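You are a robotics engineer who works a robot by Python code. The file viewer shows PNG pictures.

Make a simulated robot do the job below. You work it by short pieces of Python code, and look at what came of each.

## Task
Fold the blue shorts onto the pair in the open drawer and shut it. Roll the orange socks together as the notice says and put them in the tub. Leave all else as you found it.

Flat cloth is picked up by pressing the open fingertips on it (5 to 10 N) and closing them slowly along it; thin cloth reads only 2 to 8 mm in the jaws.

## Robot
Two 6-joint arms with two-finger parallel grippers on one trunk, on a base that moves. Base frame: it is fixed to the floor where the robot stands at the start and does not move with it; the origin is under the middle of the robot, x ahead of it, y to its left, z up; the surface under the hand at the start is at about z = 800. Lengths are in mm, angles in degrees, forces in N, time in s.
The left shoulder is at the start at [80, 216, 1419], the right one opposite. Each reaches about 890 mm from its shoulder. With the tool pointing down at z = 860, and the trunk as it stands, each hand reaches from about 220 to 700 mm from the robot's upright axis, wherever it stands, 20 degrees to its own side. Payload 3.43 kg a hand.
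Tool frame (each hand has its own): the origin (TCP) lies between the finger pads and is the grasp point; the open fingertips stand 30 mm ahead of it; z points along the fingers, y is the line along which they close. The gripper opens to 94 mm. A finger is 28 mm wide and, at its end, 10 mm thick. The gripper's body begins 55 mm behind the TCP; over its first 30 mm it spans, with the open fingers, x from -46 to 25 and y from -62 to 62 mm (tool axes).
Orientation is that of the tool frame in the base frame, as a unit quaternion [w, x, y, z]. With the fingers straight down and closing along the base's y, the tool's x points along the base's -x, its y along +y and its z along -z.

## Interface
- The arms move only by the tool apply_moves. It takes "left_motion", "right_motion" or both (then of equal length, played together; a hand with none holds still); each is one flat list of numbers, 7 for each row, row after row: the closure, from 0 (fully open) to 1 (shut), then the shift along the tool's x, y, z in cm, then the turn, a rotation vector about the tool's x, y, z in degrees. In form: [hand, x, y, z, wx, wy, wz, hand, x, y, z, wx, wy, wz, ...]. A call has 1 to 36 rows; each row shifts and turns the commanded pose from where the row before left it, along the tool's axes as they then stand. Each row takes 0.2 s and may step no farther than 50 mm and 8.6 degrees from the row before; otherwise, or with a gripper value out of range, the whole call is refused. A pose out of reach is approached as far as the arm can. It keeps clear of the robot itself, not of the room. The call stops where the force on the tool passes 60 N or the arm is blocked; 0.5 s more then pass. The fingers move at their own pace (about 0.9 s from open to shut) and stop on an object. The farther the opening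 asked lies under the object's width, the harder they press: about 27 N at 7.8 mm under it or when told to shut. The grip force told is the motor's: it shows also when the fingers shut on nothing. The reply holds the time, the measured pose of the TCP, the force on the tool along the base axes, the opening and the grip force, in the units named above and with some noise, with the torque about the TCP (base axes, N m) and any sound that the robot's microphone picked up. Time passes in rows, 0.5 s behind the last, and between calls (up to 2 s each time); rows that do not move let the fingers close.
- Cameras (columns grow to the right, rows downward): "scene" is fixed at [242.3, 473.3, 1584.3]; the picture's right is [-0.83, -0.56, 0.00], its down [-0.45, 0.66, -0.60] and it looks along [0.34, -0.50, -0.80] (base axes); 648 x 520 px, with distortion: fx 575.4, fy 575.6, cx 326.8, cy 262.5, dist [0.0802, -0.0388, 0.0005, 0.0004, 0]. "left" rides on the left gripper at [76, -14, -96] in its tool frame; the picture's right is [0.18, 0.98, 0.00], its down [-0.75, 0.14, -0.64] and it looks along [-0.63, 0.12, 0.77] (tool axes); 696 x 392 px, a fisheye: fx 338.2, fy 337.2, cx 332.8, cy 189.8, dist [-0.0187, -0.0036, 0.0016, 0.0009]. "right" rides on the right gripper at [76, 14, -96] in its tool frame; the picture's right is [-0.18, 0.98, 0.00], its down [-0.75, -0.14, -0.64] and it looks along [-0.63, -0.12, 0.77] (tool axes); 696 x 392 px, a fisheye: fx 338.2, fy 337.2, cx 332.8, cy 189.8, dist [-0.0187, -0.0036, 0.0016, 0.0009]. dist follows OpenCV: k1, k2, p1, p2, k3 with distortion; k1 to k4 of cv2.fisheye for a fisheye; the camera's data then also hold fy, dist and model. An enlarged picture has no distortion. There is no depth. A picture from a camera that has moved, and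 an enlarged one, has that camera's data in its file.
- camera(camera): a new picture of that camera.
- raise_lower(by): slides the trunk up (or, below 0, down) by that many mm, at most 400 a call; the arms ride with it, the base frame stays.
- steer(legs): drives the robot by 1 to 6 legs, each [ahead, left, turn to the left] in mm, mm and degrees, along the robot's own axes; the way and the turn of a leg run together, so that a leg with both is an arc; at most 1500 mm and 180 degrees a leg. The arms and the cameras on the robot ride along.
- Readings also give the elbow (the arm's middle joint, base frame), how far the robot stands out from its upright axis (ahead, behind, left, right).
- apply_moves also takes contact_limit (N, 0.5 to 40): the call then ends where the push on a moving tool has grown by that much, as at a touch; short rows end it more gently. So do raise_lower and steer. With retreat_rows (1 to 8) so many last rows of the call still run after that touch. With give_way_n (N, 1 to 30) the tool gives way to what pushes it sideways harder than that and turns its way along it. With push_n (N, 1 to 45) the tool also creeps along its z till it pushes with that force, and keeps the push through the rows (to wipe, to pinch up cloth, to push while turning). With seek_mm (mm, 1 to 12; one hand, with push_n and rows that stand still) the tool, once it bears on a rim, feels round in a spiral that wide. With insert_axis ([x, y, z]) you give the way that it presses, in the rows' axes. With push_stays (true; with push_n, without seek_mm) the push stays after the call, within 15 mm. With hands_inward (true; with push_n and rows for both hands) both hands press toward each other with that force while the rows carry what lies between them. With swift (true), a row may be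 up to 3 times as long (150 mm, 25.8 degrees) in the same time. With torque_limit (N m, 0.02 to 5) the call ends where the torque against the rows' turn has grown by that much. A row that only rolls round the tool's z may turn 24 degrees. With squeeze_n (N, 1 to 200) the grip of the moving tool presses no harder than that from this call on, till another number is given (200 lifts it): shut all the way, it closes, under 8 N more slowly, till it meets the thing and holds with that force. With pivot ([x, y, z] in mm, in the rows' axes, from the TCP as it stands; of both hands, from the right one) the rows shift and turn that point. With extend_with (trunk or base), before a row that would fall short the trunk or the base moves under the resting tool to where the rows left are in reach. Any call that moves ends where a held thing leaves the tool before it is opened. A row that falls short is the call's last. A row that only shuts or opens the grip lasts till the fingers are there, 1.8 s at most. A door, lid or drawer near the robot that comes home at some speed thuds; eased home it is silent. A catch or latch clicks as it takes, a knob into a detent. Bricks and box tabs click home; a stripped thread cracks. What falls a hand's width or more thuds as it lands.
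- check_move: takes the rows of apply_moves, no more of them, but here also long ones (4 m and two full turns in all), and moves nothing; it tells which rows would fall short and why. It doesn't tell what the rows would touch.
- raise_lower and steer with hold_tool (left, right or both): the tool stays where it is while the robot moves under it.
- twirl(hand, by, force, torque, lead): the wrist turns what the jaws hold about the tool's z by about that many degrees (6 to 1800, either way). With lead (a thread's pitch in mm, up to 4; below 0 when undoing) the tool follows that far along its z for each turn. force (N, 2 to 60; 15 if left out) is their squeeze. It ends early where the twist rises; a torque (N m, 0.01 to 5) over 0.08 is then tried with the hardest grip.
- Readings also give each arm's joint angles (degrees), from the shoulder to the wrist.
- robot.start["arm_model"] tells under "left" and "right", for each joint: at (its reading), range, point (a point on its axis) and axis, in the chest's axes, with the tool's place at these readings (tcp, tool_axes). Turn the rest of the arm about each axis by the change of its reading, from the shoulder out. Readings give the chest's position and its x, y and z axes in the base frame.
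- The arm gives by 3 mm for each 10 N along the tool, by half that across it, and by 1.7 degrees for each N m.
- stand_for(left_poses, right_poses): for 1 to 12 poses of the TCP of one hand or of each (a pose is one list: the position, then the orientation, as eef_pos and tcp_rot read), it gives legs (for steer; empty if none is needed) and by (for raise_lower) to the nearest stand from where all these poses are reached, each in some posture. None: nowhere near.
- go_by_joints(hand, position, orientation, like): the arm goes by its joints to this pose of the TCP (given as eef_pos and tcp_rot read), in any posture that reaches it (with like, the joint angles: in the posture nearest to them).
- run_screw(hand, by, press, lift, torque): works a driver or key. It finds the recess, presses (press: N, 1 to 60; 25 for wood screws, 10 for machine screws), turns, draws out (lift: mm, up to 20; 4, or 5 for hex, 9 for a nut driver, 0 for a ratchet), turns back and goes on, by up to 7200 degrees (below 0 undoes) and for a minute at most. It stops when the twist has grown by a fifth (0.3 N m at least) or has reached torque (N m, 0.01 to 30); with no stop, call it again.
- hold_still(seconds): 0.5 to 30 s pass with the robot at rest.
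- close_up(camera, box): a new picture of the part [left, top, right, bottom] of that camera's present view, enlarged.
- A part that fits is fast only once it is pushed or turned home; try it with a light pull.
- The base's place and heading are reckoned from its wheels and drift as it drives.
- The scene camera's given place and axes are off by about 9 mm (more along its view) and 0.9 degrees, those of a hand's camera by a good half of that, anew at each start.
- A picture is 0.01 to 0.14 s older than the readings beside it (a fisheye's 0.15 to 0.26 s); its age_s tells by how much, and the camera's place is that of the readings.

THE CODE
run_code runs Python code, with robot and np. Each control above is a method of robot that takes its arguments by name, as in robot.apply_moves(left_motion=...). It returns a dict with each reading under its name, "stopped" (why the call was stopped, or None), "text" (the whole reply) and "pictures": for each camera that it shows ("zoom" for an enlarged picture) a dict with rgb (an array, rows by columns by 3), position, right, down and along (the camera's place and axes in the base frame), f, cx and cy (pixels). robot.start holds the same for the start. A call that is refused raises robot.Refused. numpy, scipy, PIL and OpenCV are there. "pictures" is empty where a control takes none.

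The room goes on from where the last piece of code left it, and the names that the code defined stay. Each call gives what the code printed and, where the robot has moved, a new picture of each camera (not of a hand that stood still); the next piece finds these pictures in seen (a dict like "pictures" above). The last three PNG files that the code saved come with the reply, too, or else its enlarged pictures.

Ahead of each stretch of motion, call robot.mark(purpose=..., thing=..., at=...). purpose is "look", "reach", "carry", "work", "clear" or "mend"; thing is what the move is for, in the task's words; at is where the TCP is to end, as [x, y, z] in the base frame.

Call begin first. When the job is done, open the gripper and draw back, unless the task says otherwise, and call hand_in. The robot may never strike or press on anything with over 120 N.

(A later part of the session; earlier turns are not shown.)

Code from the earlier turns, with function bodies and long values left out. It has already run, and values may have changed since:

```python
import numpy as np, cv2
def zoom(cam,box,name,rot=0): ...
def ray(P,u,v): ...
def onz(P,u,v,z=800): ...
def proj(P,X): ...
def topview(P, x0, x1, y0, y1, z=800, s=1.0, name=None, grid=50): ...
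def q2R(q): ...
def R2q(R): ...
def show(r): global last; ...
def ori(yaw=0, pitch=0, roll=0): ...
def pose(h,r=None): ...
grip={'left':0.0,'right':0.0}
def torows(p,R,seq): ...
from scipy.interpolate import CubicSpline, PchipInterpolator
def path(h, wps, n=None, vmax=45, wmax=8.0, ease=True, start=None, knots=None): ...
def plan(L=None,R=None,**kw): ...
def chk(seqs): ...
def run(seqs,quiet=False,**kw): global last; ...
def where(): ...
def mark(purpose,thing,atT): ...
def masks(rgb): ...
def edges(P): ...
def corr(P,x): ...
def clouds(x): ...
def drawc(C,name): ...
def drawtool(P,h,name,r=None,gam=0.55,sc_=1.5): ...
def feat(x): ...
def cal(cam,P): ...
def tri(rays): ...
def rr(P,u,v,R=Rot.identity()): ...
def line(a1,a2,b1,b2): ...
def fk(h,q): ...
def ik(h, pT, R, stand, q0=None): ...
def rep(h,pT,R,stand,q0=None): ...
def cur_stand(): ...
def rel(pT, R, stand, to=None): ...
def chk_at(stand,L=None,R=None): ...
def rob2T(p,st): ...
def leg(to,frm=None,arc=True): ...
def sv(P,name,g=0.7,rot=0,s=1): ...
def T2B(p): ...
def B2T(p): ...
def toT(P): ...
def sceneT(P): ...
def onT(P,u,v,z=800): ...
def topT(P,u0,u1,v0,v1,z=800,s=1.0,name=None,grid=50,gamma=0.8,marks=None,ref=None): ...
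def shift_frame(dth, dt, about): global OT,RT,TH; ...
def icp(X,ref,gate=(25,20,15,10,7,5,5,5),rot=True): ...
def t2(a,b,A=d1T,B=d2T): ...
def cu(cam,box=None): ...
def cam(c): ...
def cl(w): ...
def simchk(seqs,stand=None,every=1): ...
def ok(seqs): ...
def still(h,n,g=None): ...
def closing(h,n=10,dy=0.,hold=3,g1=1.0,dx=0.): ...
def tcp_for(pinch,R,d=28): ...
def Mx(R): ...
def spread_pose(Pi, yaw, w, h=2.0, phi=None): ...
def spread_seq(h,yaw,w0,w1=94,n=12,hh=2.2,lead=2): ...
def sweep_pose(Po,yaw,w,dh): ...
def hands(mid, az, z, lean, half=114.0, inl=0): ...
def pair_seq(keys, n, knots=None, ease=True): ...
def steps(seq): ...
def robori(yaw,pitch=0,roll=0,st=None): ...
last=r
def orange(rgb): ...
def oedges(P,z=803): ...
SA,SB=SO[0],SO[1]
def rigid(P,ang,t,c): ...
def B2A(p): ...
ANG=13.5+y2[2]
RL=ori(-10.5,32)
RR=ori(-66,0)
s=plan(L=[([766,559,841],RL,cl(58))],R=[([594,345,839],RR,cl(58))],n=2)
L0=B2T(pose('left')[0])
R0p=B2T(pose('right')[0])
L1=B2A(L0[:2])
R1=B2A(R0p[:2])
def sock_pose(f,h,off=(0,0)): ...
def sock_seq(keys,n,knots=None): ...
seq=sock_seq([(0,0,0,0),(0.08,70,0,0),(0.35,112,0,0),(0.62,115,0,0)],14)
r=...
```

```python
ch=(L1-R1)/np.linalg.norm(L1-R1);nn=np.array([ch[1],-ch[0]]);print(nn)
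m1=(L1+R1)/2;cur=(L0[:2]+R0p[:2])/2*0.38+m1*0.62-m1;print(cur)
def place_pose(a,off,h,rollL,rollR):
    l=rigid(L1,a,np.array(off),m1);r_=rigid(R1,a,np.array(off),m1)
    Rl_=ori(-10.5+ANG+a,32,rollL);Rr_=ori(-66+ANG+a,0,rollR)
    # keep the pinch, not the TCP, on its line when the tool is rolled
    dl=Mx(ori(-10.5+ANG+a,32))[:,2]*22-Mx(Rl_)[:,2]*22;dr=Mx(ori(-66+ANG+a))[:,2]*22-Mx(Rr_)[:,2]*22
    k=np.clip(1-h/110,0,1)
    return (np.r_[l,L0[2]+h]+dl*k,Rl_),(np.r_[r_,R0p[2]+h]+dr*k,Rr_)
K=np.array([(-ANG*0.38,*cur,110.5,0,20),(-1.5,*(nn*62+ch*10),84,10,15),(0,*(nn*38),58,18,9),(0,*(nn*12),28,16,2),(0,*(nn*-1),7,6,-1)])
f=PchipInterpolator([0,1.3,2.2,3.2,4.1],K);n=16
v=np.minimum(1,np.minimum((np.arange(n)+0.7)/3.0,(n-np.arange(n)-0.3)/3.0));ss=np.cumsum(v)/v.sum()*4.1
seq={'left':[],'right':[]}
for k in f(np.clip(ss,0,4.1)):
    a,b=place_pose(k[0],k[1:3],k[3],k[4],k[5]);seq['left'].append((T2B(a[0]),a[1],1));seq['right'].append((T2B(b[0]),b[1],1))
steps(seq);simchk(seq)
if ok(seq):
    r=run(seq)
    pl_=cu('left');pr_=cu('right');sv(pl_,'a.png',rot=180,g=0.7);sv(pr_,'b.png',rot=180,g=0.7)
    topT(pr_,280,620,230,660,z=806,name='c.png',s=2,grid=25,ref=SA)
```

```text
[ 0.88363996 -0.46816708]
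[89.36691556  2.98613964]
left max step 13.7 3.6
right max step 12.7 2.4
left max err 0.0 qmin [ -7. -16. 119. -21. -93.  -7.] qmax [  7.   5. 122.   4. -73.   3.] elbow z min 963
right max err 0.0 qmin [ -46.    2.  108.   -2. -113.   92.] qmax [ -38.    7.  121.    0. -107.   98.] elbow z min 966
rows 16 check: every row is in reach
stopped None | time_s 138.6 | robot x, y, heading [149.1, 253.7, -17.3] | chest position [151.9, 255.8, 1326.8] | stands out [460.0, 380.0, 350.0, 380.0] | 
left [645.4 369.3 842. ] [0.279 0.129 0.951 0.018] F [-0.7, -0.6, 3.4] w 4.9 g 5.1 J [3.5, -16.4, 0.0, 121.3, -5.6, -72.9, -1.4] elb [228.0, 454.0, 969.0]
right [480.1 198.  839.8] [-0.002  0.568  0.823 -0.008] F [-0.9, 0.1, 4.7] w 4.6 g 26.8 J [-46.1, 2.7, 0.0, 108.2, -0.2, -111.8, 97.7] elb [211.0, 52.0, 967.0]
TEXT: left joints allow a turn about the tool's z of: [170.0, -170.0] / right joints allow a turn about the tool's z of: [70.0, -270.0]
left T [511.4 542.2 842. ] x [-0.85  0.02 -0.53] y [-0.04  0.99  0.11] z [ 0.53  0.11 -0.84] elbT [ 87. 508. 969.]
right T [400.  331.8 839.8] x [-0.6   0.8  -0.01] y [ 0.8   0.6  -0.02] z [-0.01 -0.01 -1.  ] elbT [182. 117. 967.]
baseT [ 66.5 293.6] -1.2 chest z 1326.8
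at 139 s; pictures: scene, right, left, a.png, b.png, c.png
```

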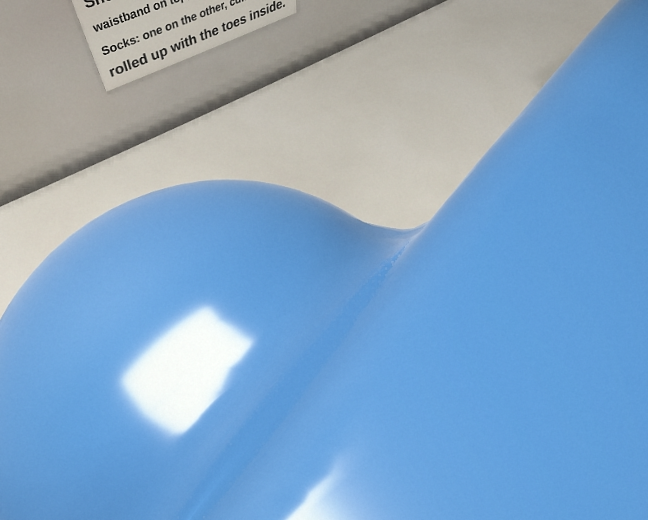

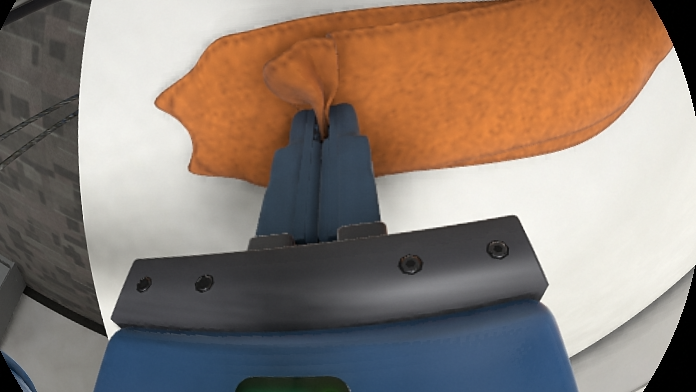

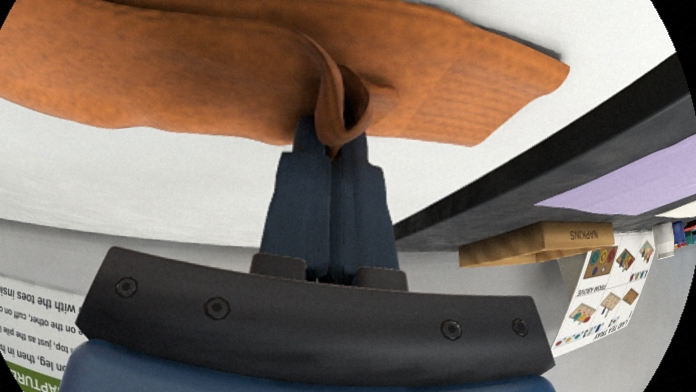

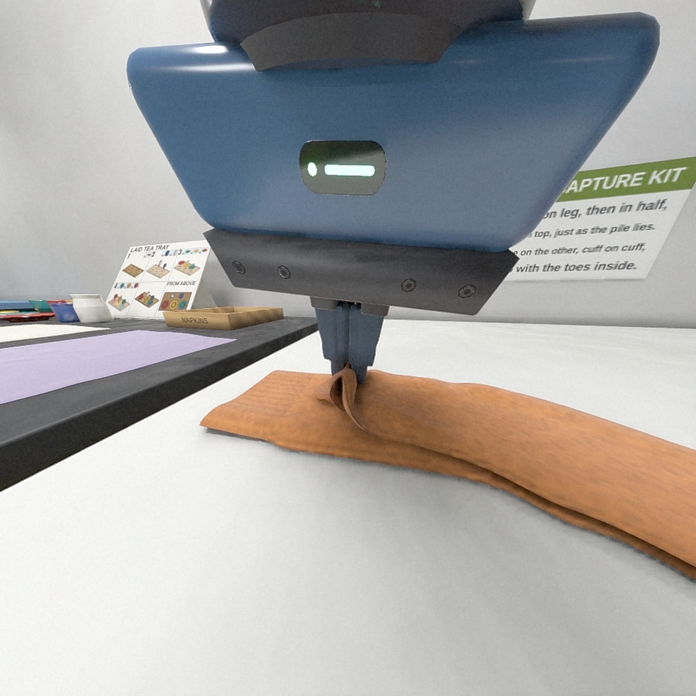

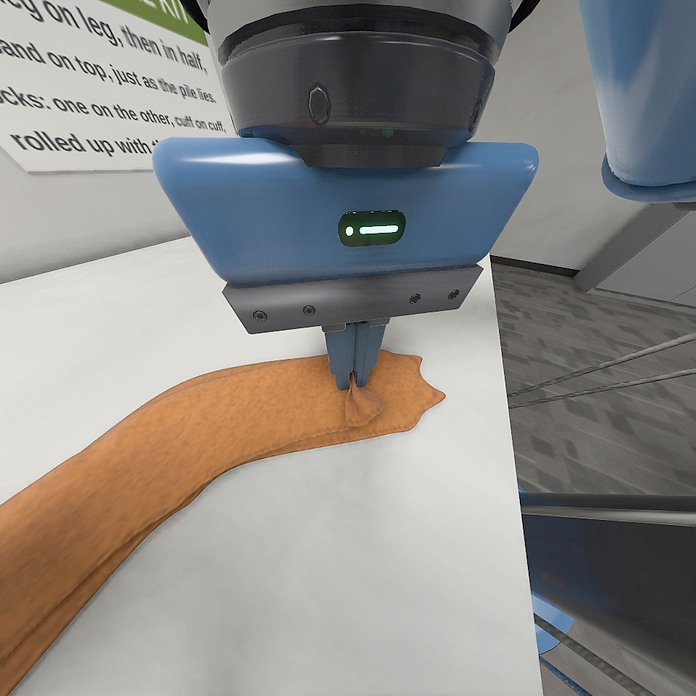

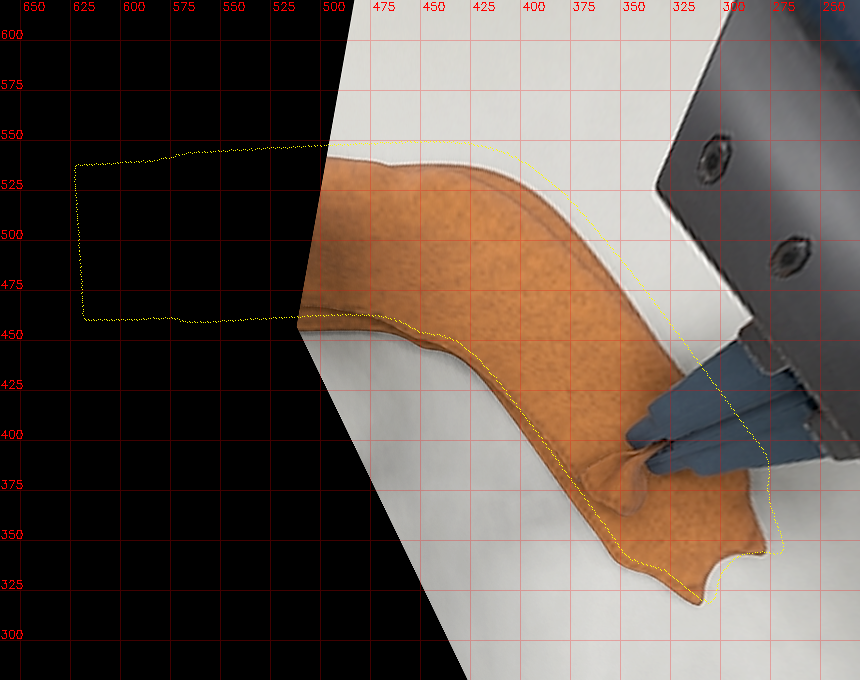

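```python
sv(cu('left',[260,20,440,170]),'a.png',rot=180,g=0.6);sv(cu('right',[220,10,400,160]),'b.png',rot=180,g=0.6)
topT(pl_,420,600,440,650,z=806,name='c.png',s=3.5,grid=25,ref=SA,gamma=0.6)
```

```text
at 139 s; pictures: a.png, b.png, c.png
```

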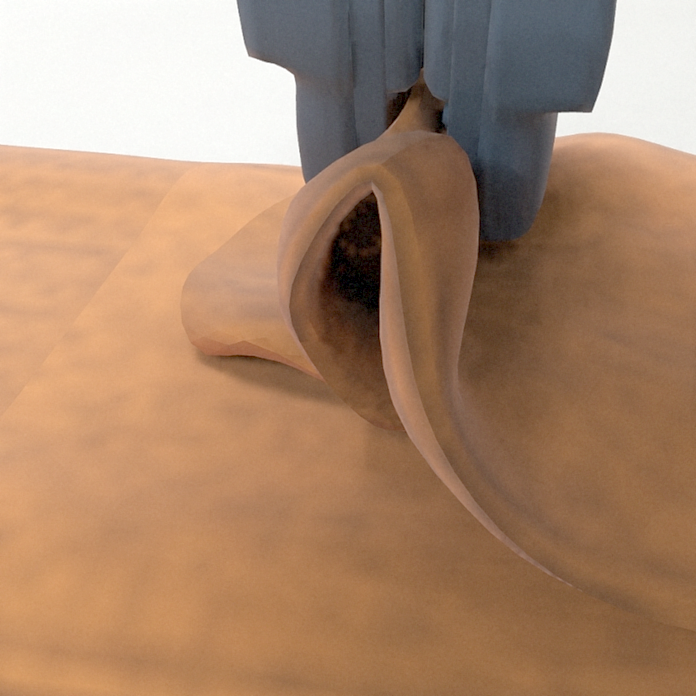

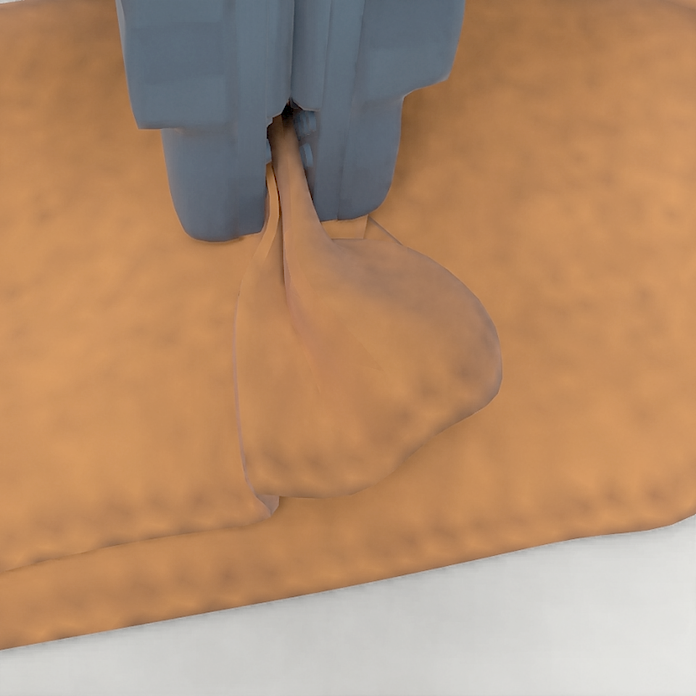

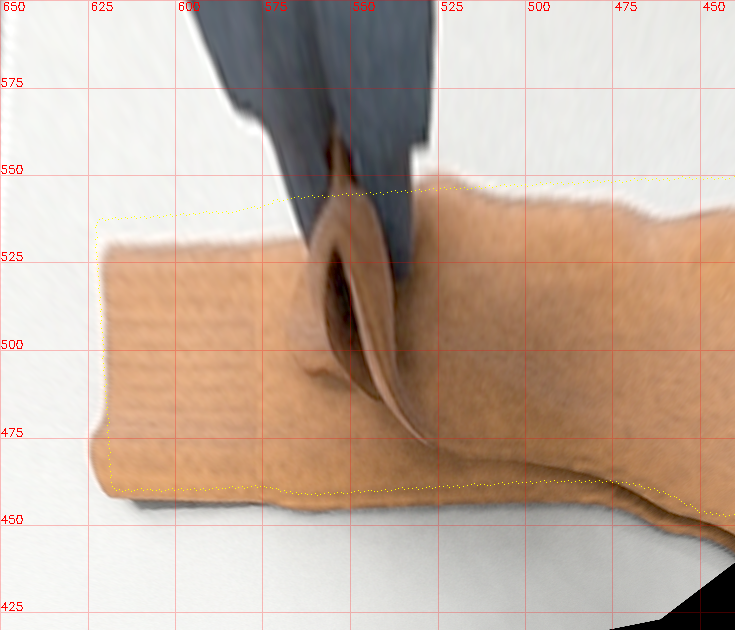

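```python
def opening(h,w0,w1,dy,n=9,pre=3):
    rows=[grip[h],0,0,0,0,0,0]*pre
    ws=np.linspace(w0,w1,n+1)
    rows+=[cl(ws[1]),0,0,0,0,0,0]
    for i in range(n): rows+=[cl(ws[min(i+2,n)]),0,dy/10/n,0,0,0,0]
    return rows
mark('work','orange sock, spread the toe flat',[378,315,835])
r=robot.apply_moves(right_motion=opening('right',5,68,-30),push_n=4);grip['right']=cl(68);show(r);where()
sv(cu('right'),'a.png',rot=180,g=0.7)
```

```text
stopped None | time_s 142.3 | robot x, y, heading [149.1, 253.8, -17.3] | chest position [151.8, 255.7, 1326.8] | stands out [460.0, 380.0, 350.0, 380.0] | 
left [645.3 369.3 842.2] [0.28  0.13  0.951 0.019] F [-1.2, -0.3, 2.7] w 4.9 g 5.0 J [3.5, -16.3, 0.0, 121.3, -5.6, -73.0, -1.4] elb [229.0, 454.0, 969.0]
right [452.1 187.1 839.9] [-0.002  0.567  0.824 -0.007] F [0.3, -1.0, 1.5] w 67.6 g 0.1 J [-46.8, -2.0, 0.0, 113.4, -0.2, -112.2, 98.3] elb [185.0, 38.0, 963.0]
TEXT: right joints allow a turn about the tool's z of: [70.0, -270.0]
left T [511.3 542.1 842.2] x [-0.85  0.02 -0.53] y [-0.04  0.99  0.11] z [ 0.53  0.11 -0.84] elbT [ 88. 508. 969.]
right T [376.1 313.6 839.9] x [-0.6  0.8 -0. ] y [ 0.8   0.6  -0.01] z [-0.01 -0.01 -1.  ] elbT [161.  96. 963.]
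baseT [ 66.5 293.7] -1.2 chest z 1326.8
at 142 s; pictures: scene, right, a.png
```

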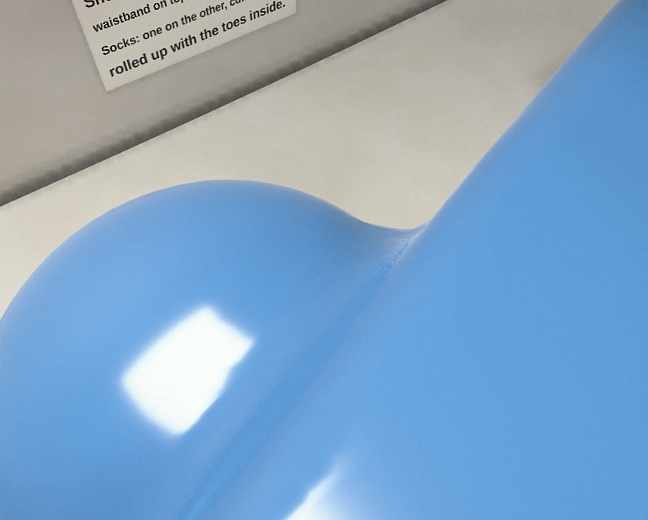

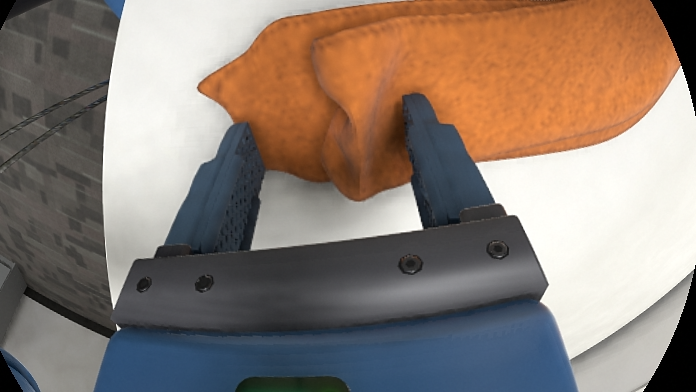

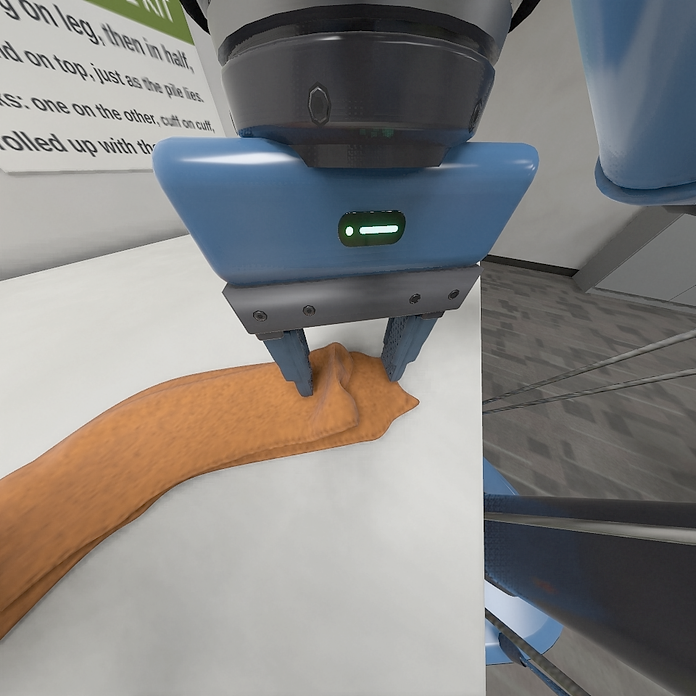

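```python
pL,RLc=pose('left');P0=B2T(pL+RLc.apply([0,0,22]));pR=B2T(pose('right')[0])
def lp(d,roll,g=1):
    R=ori(2.3,32,roll);return (tcp_for(P0+np.array(d),R,22),R,g)
Rv=ori(-75,-48,14);Pv=np.array([440,130,925.])
seq={'right':path('right',[(pR+[8,0,32],ori(-56,-6,12),cl(68)),(Pv,Rv,0),(Pv,Rv,0)],n=24,ease=False,knots=[3,13,24]),
     'left':path('left',[lp([0,0,3],7),lp([-4,-6,30],22),lp([-6,-4,42],46),lp([-6,4,20],46),lp([-6,0,6],24),lp([-6,-2,0],6)],n=24,ease=False,knots=[5,9,13,17,20.5,24])}
steps(seq);simchk(seq)
mark('mend','orange sock, cuff tucked under',lp([-6,-2,0],6)[0])
if ok(seq):
    r=run(seq)
    pl_=cu('left');sv(pl_,'a.png',rot=180,g=0.7);sv(cu('left',[260,20,440,170]),'b.png',rot=180,g=0.6);sv(cu('right'),'c.png',g=0.7)
```

```text
right max step 28.9 4.8
left max step 9.1 6.3
right max err 16.3 qmin [ -46.   -9.  117.    1. -115.   76.] qmax [  17.   -3.  128.   55. -104.   99.] elbow z min 963
left max err 0.0 qmin [-22. -17. 112. -51. -86.  -2.] qmax [  4. -13. 123.  -5. -73.  10.] elbow z min 965
rows 24 check: right hand would fall short: row 10, 11, 12 (row 10: joint 5 at its end (1 is at the shoulder); short by 9.0 mm and 1.0 degrees; the last pose is in reach with the trunk moved by 100.0 mm; with extend_with the robot looks for a place from which the rows are in reach)
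at 142 s; pictures: scene
```

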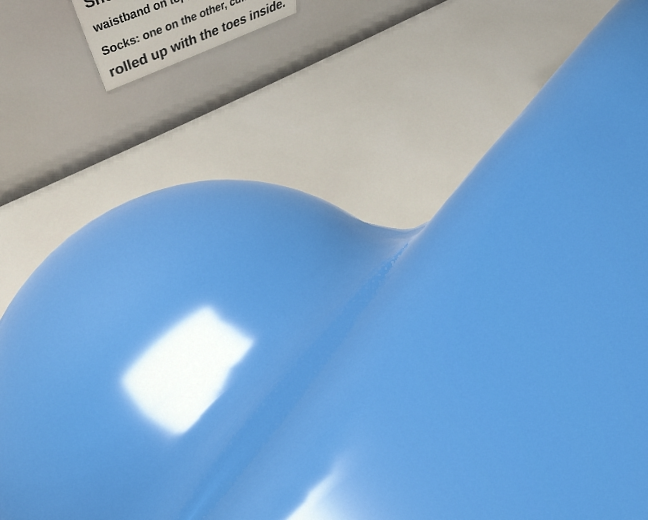

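```python
Rv=ori(-95,-48,22);Pv=np.array([420,140,915.])
rep('right',Pv,Rv,cur_stand(),last['right_joint angles'])
seq['right']=path('right',[(pR+[8,0,32],ori(-56,-6,13),cl(68)),(Pv,Rv,0),(Pv,Rv,0)],n=24,ease=False,knots=[3,13,24])
steps(seq);simchk(seq)
if ok(seq):
    r=run(seq)
    pl_=cu('left');sv(pl_,'a.png',rot=180,g=0.7);sv(cu('left',[260,20,440,170]),'b.png',rot=180,g=0.6);sv(cu('right'),'c.png',g=0.7)
```

```text
right err 0.0 q [  20.  -19.  128.   53. -100.   78.] elbowT [ 65. 106. 972.] elbow rob [   3. -187.] wristT [ 356.   -7. 1042.]
right max step 26.6 5.1
left max step 9.1 6.3
right max err 0.0 qmin [ -46.  -19.  117.    1. -110.   78.] qmax [ 20.  -3. 133.  53. -96.  99.] elbow z min 963
left max err 0.0 qmin [-22. -17. 112. -51. -86.  -2.] qmax [  4. -13. 123.  -5. -73.  10.] elbow z min 965
rows 24 check: every row is in reach
stopped None | time_s 147.5 | robot x, y, heading [149.1, 253.8, -17.3] | chest position [151.8, 256.0, 1326.8] | stands out [460.0, 380.0, 350.0, 380.0] | 
left [639.1 368.7 842.6] [0.278 0.128 0.952 0.015] F [-2.1, 0.4, 2.2] w 4.9 g 5.3 J [3.2, -17.2, 0.0, 122.2, -5.4, -73.1, -1.0] elb [223.0, 455.0, 970.0]
right [446.8   8.2 914.6] [-0.085  0.695  0.572  0.427] F [-0.4, -0.7, -0.3] w 93.9 g 0.0 J [20.6, -18.7, 0.0, 128.0, 53.0, -100.9, 77.8] elb [99.0, 76.0, 972.0]
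TEXT: left joints allow a turn about the tool's z of: [170.0, -170.0] / right joints allow a turn about the tool's z of: [90.0, -250.0]
left T [505.5 539.9 842.6] x [-0.85  0.02 -0.53] y [-0.04  0.99  0.1 ] z [ 0.52  0.11 -0.85] elbT [ 82. 507. 970.]
right T [420.6 140.2 914.6] x [-0.22  0.69  0.69] y [ 0.93 -0.08  0.37] z [ 0.31  0.72 -0.62] elbT [ 68. 109. 972.]
baseT [ 66.5 293.7] -1.2 chest z 1326.8
at 147 s; pictures: scene, right, left, a.png, b.png, c.png
```

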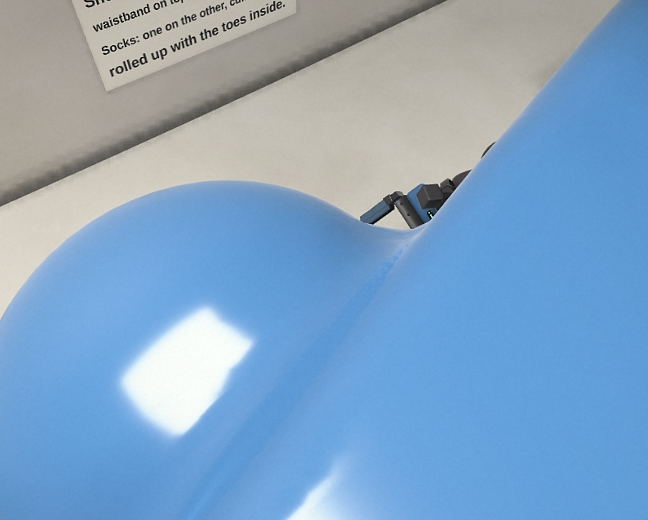

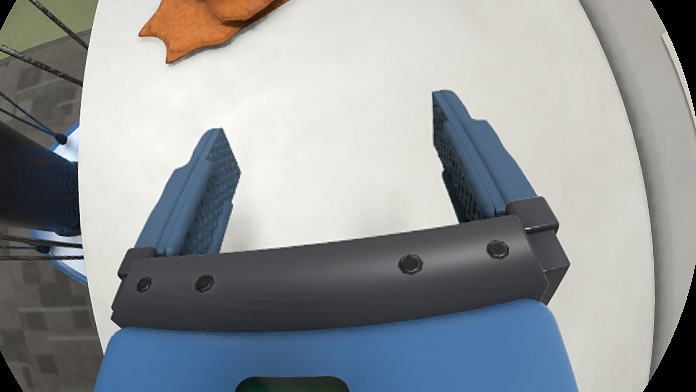

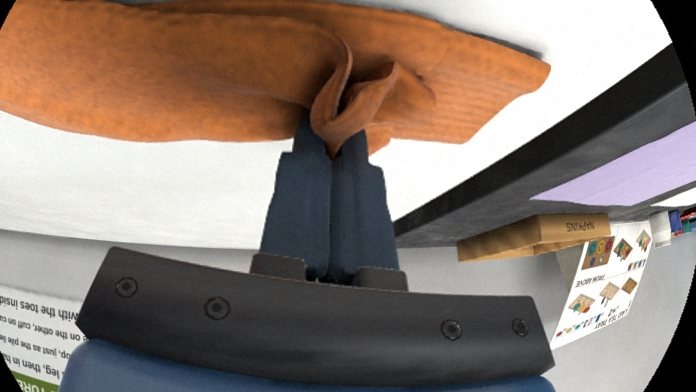

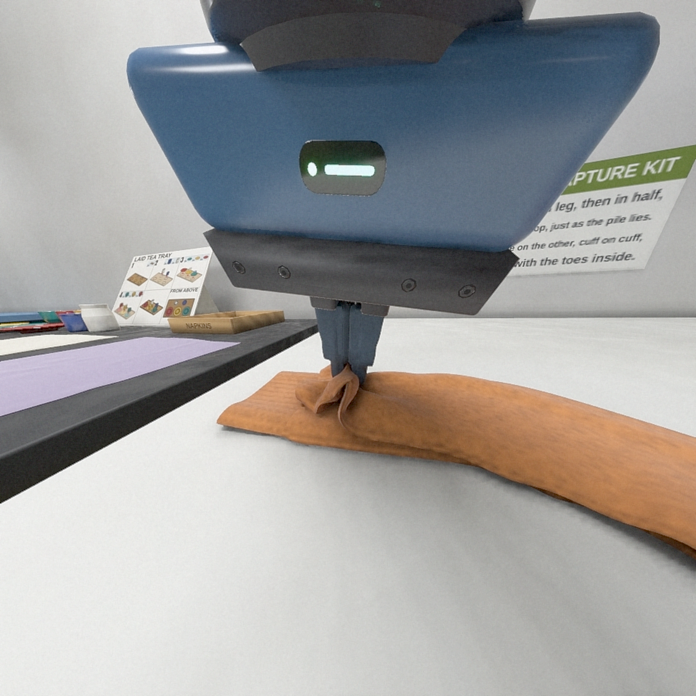

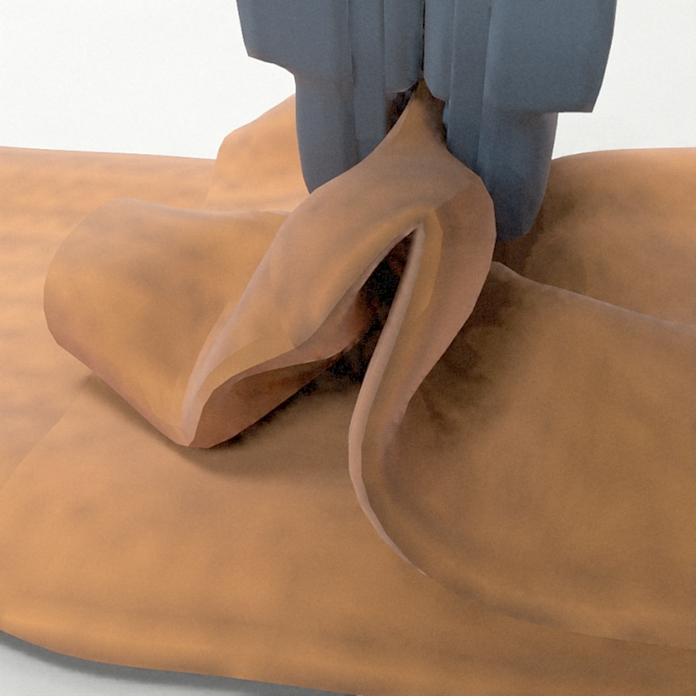

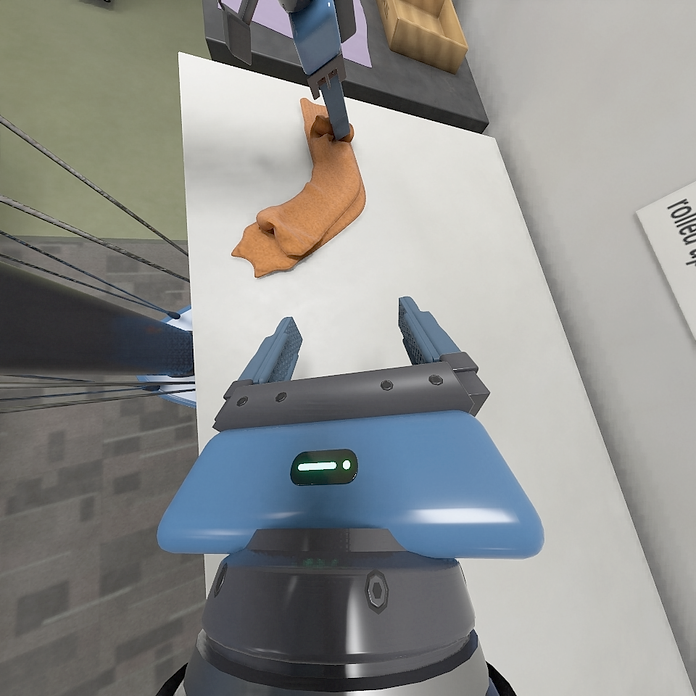

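```python
s=plan(L=[(B2T(pose('left')[0])+[0,0,-3.5],ori(2.3,32,1.0),1)],n=1);r=run(s,quiet=True)
r=robot.apply_moves(left_motion=opening('left',5,66,29,pre=4),push_n=7);grip['left']=cl(66);show(r);where()
pl_=cu('left');sv(pl_,'a.png',rot=180,g=0.7)
pr_=cu('right',[60,0,400,130]);sv(pr_,'b.png',g=0.7,s=1.3)
topT(pl_,420,600,400,650,z=806,name='c.png',s=3,grid=25,ref=SA,gamma=0.6)
```

```text
stopped None | time_s 151.4 | robot x, y, heading [149.1, 253.7, -17.3] | chest position [151.6, 255.7, 1326.8] | stands out [460.0, 380.0, 350.0, 380.0] | 
left [648.1 396.7 837. ] [ 0.275  0.118  0.954 -0.028] F [-4.2, 0.1, 4.1] w 66.1 g 0.2 J [13.7, -16.5, 0.0, 120.7, 5.0, -72.4, -10.4] elb [226.0, 442.0, 969.0]
right [446.6   8.  914.7] [-0.085  0.695  0.572  0.427] F [0.4, 1.0, -0.7] w 93.9 g 0.0 J [20.6, -18.7, 0.0, 128.0, 53.0, -100.9, 77.8] elb [99.0, 76.0, 972.0]
TEXT: left joints allow a turn about the tool's z of: [160.0, -180.0]
left T [506.4 569.2 837. ] x [-0.85 -0.03 -0.53] y [-0.04  1.    0.01] z [ 0.53  0.03 -0.85] elbT [ 88. 496. 969.]
right T [420.5 139.9 914.7] x [-0.22  0.69  0.69] y [ 0.93 -0.08  0.37] z [ 0.31  0.72 -0.62] elbT [ 68. 109. 972.]
baseT [ 66.5 293.6] -1.2 chest z 1326.8
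at 151 s; pictures: scene, left, a.png, b.png, c.png
```

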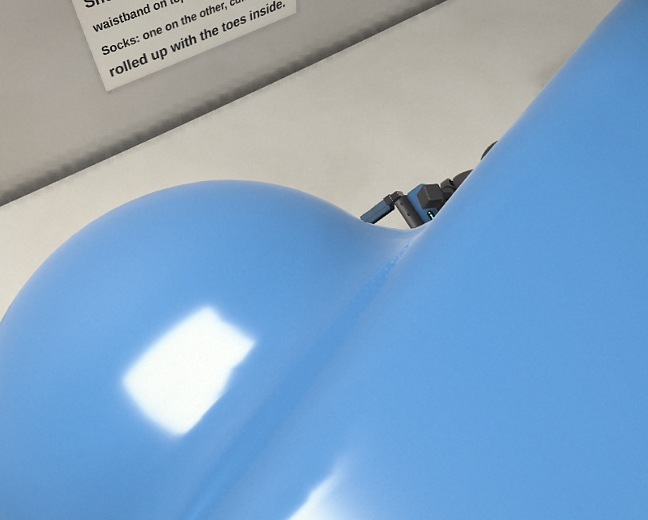

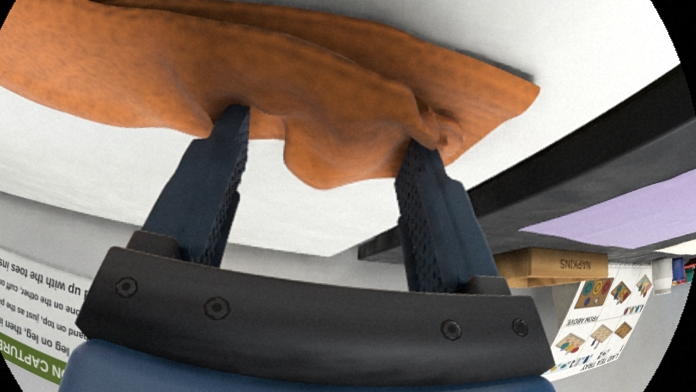

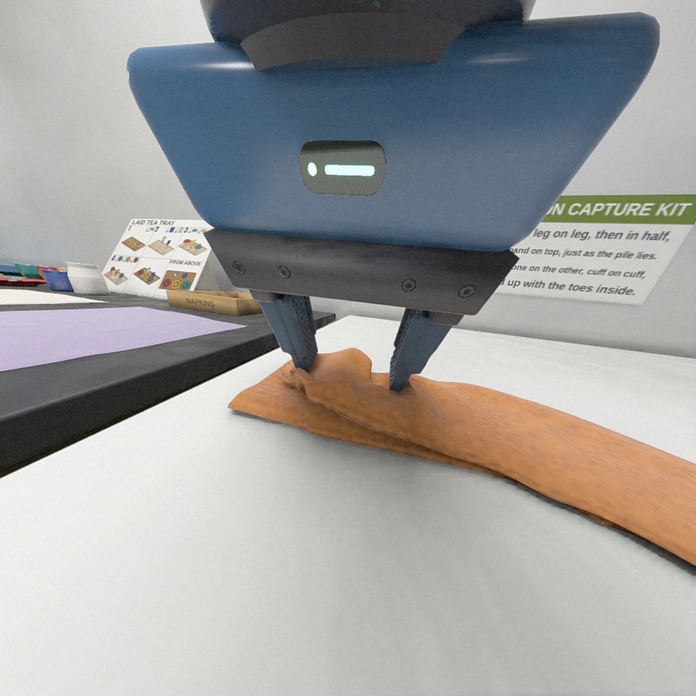

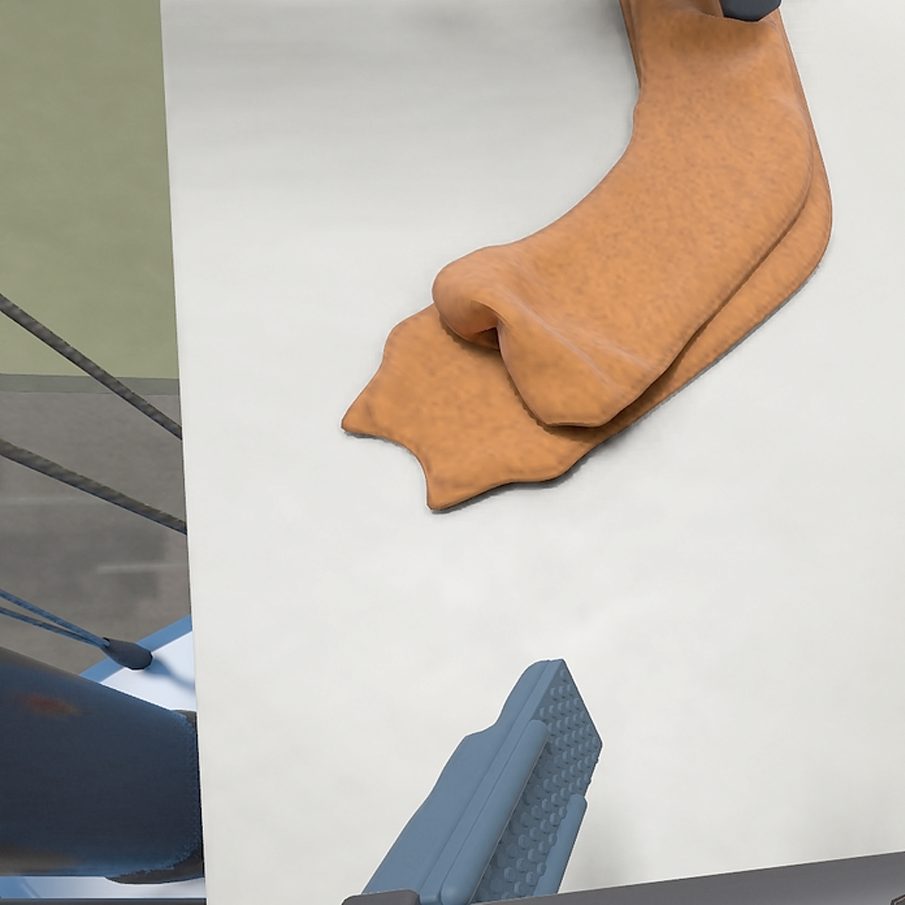

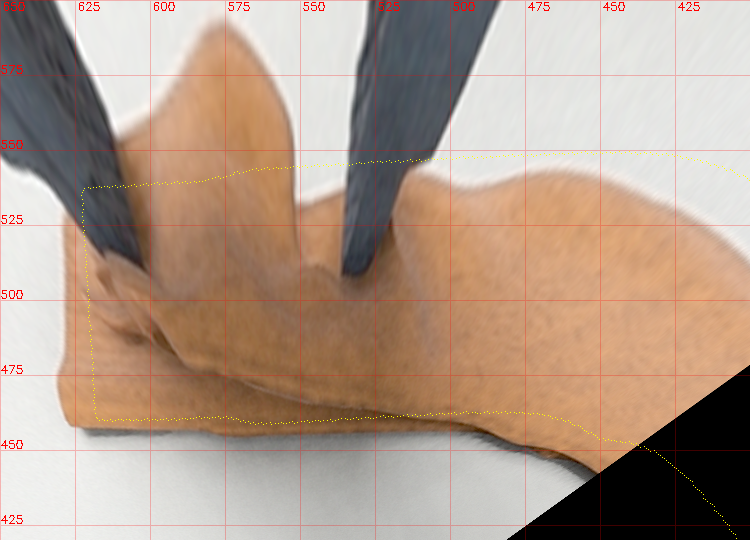

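```python
RM=ori(101,-63);print(Mx(RM).round(2))
stW=[-160,90,0,1327]
for stx in (stW,[-160,90,0,1400],[-180,140,0,1400]):
    rep('left',tcp_for([375,310,818],RM,30),RM,stx,[20,30,0,60,80,-90,90])
pL=B2T(pose('left')[0])
s=plan(L=[(pL+[0,0,35],ori(5,28),cl(70)),([560,560,915],ori(55,-5,-30),cl(84)),([596,540,935],RM,cl(90))])
steps(s);simchk(s)
mark('reach','orange socks, toes',[370,336,835])
if ok(s):
    r=run(s)
    pl_=cu('left');pr_=cu('right',[60,0,400,130]);sv(pr_,'b.png',g=0.7,s=1.3)
    topT(pl_,280,620,230,660,z=806,name='c.png',s=2.2,grid=25,ref=SA,gamma=0.7)
```

```text
[[ 0.09 -0.98  0.17]
 [-0.45 -0.19 -0.87]
 [ 0.89  0.   -0.45]]
left err 0.0 q [  27.   19.   64.   61. -101.   77.] elbowT [ 57. 375. 997.] elbow rob [217. 285.] wristT [335. 516. 925.]
left err 0.0 q [ 27.  26.  39.  59. -92.  61.] elbowT [  91.  392. 1091.] elbow rob [251. 302.] wristT [335. 516. 925.]
left err 0.0 q [ 20.  26.  40.  62. -87.  64.] elbowT [  78.  421. 1089.] elbow rob [258. 281.] wristT [335. 516. 925.]
left max step 21.7 8.1
left max err 0.0 qmin [  13.  -14.   86.    4. -112.   -8.] qmax [ 29.  17. 126.  66. -80.  95.] elbow z min 963
rows 18 check: every row is in reach
stopped None | time_s 155.6 | robot x, y, heading [149.1, 253.8, -17.3] | chest position [152.1, 255.8, 1326.8] | stands out [580.0, 380.0, 490.0, 380.0] | 
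left [727.  343.8 933.1] [-0.381 -0.579  0.63  -0.35 ] F [3.1, 0.3, 0.1] w 89.3 g 0.0 J [28.5, 16.8, 0.0, 86.7, 65.1, -110.1, 95.0] elb [431.0, 464.0, 991.0]
right [447.    8.1 914.6] [-0.085  0.695  0.572  0.427] F [-0.9, 0.9, -0.7] w 93.9 g 0.0 J [20.6, -18.7, 0.0, 128.0, 53.0, -100.9, 77.8] elb [99.0, 76.0, 972.0]
TEXT: left joints allow a turn about the tool's z of: [260.0, -70.0]
left T [596.9 540.3 933.1] x [ 0.09 -0.46  0.89] y [-0.98 -0.2   0.  ] z [ 0.17 -0.87 -0.46] elbT [279. 574. 991.]
right T [420.8 140.1 914.6] x [-0.22  0.69  0.69] y [ 0.93 -0.08  0.37] z [ 0.31  0.72 -0.62] elbT [ 68. 109. 972.]
baseT [ 66.5 293.7] -1.2 chest z 1326.8
at 156 s; pictures: scene, left, b.png, c.png
```

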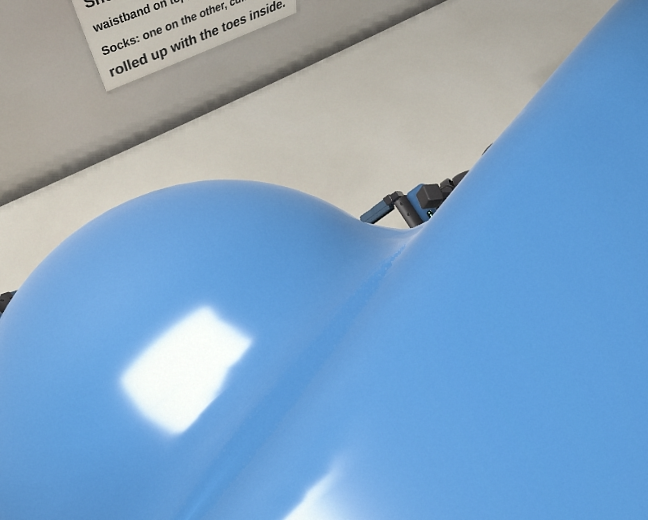

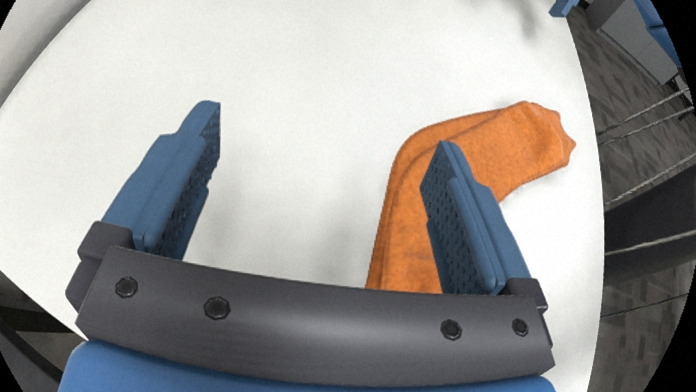

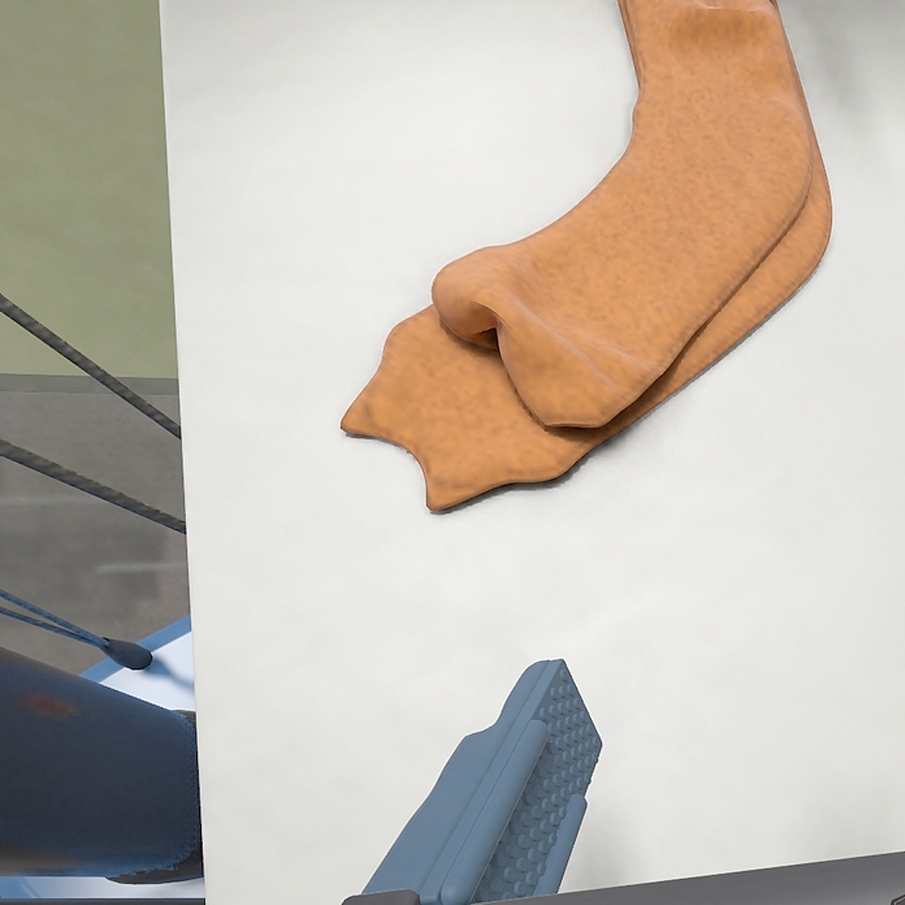

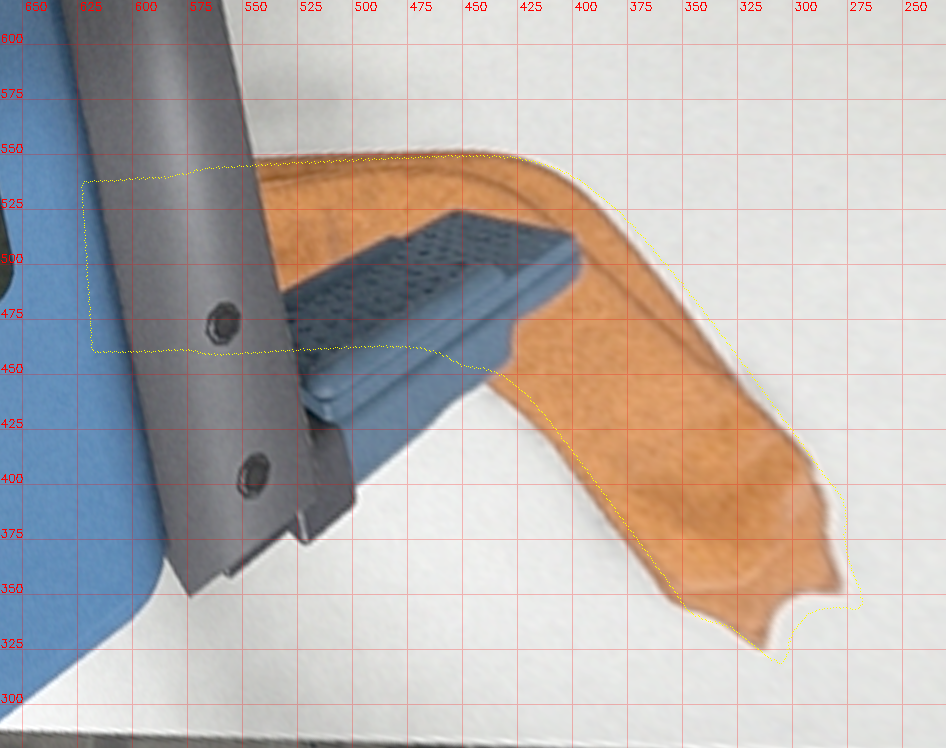

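```python
r=robot.steer(legs=[leg([-160,90,-1])]);show(r);where()
ps=cu('scene',[20,270,400,500]);sv(ps,'a.png',g=0.7,s=1.6)
topT(ps,280,620,230,660,z=806,name='b.png',s=2.2,grid=25,ref=SA,gamma=0.7)
pl_=cu('left');topT(pl_,230,620,130,660,z=806,name='c.png',s=2,grid=25,ref=SA,gamma=0.7)
```

```text
stopped None | time_s 158.1 | robot x, y, heading [-125.1, 127.0, -17.3] | chest position [-122.1, 127.0, 1326.8] | stands out [580.0, 400.0, 490.0, 360.0] | 
left [451.3 217.1 931.7] [-0.382 -0.581  0.628 -0.35 ] F [2.0, 0.3, 1.7] w 89.3 g 0.1 J [28.5, 16.8, 0.0, 86.7, 65.1, -110.1, 95.1] elb [153.0, 335.0, 991.0]
right [ 173.1 -119.7  914.2] [-0.086  0.694  0.574  0.426] F [0.6, -0.9, -0.8] w 93.9 g 0.1 J [20.6, -18.7, 0.0, 128.0, 53.0, -100.9, 77.8] elb [-176.0, -54.0, 972.0]
left T [367.  342.2 931.7] x [ 0.1  -0.45  0.89] y [-0.98 -0.2   0.  ] z [ 0.17 -0.87 -0.46] elbT [ 48. 373. 991.]
right T [193.  -58.5 914.2] x [-0.22  0.69  0.69] y [ 0.93 -0.07  0.37] z [ 0.3   0.72 -0.62] elbT [-161.  -92.  972.]
baseT [-161.8   95.9] -1.2 chest z 1326.8
at 158 s; pictures: scene, right, left, a.png, b.png, c.png
```

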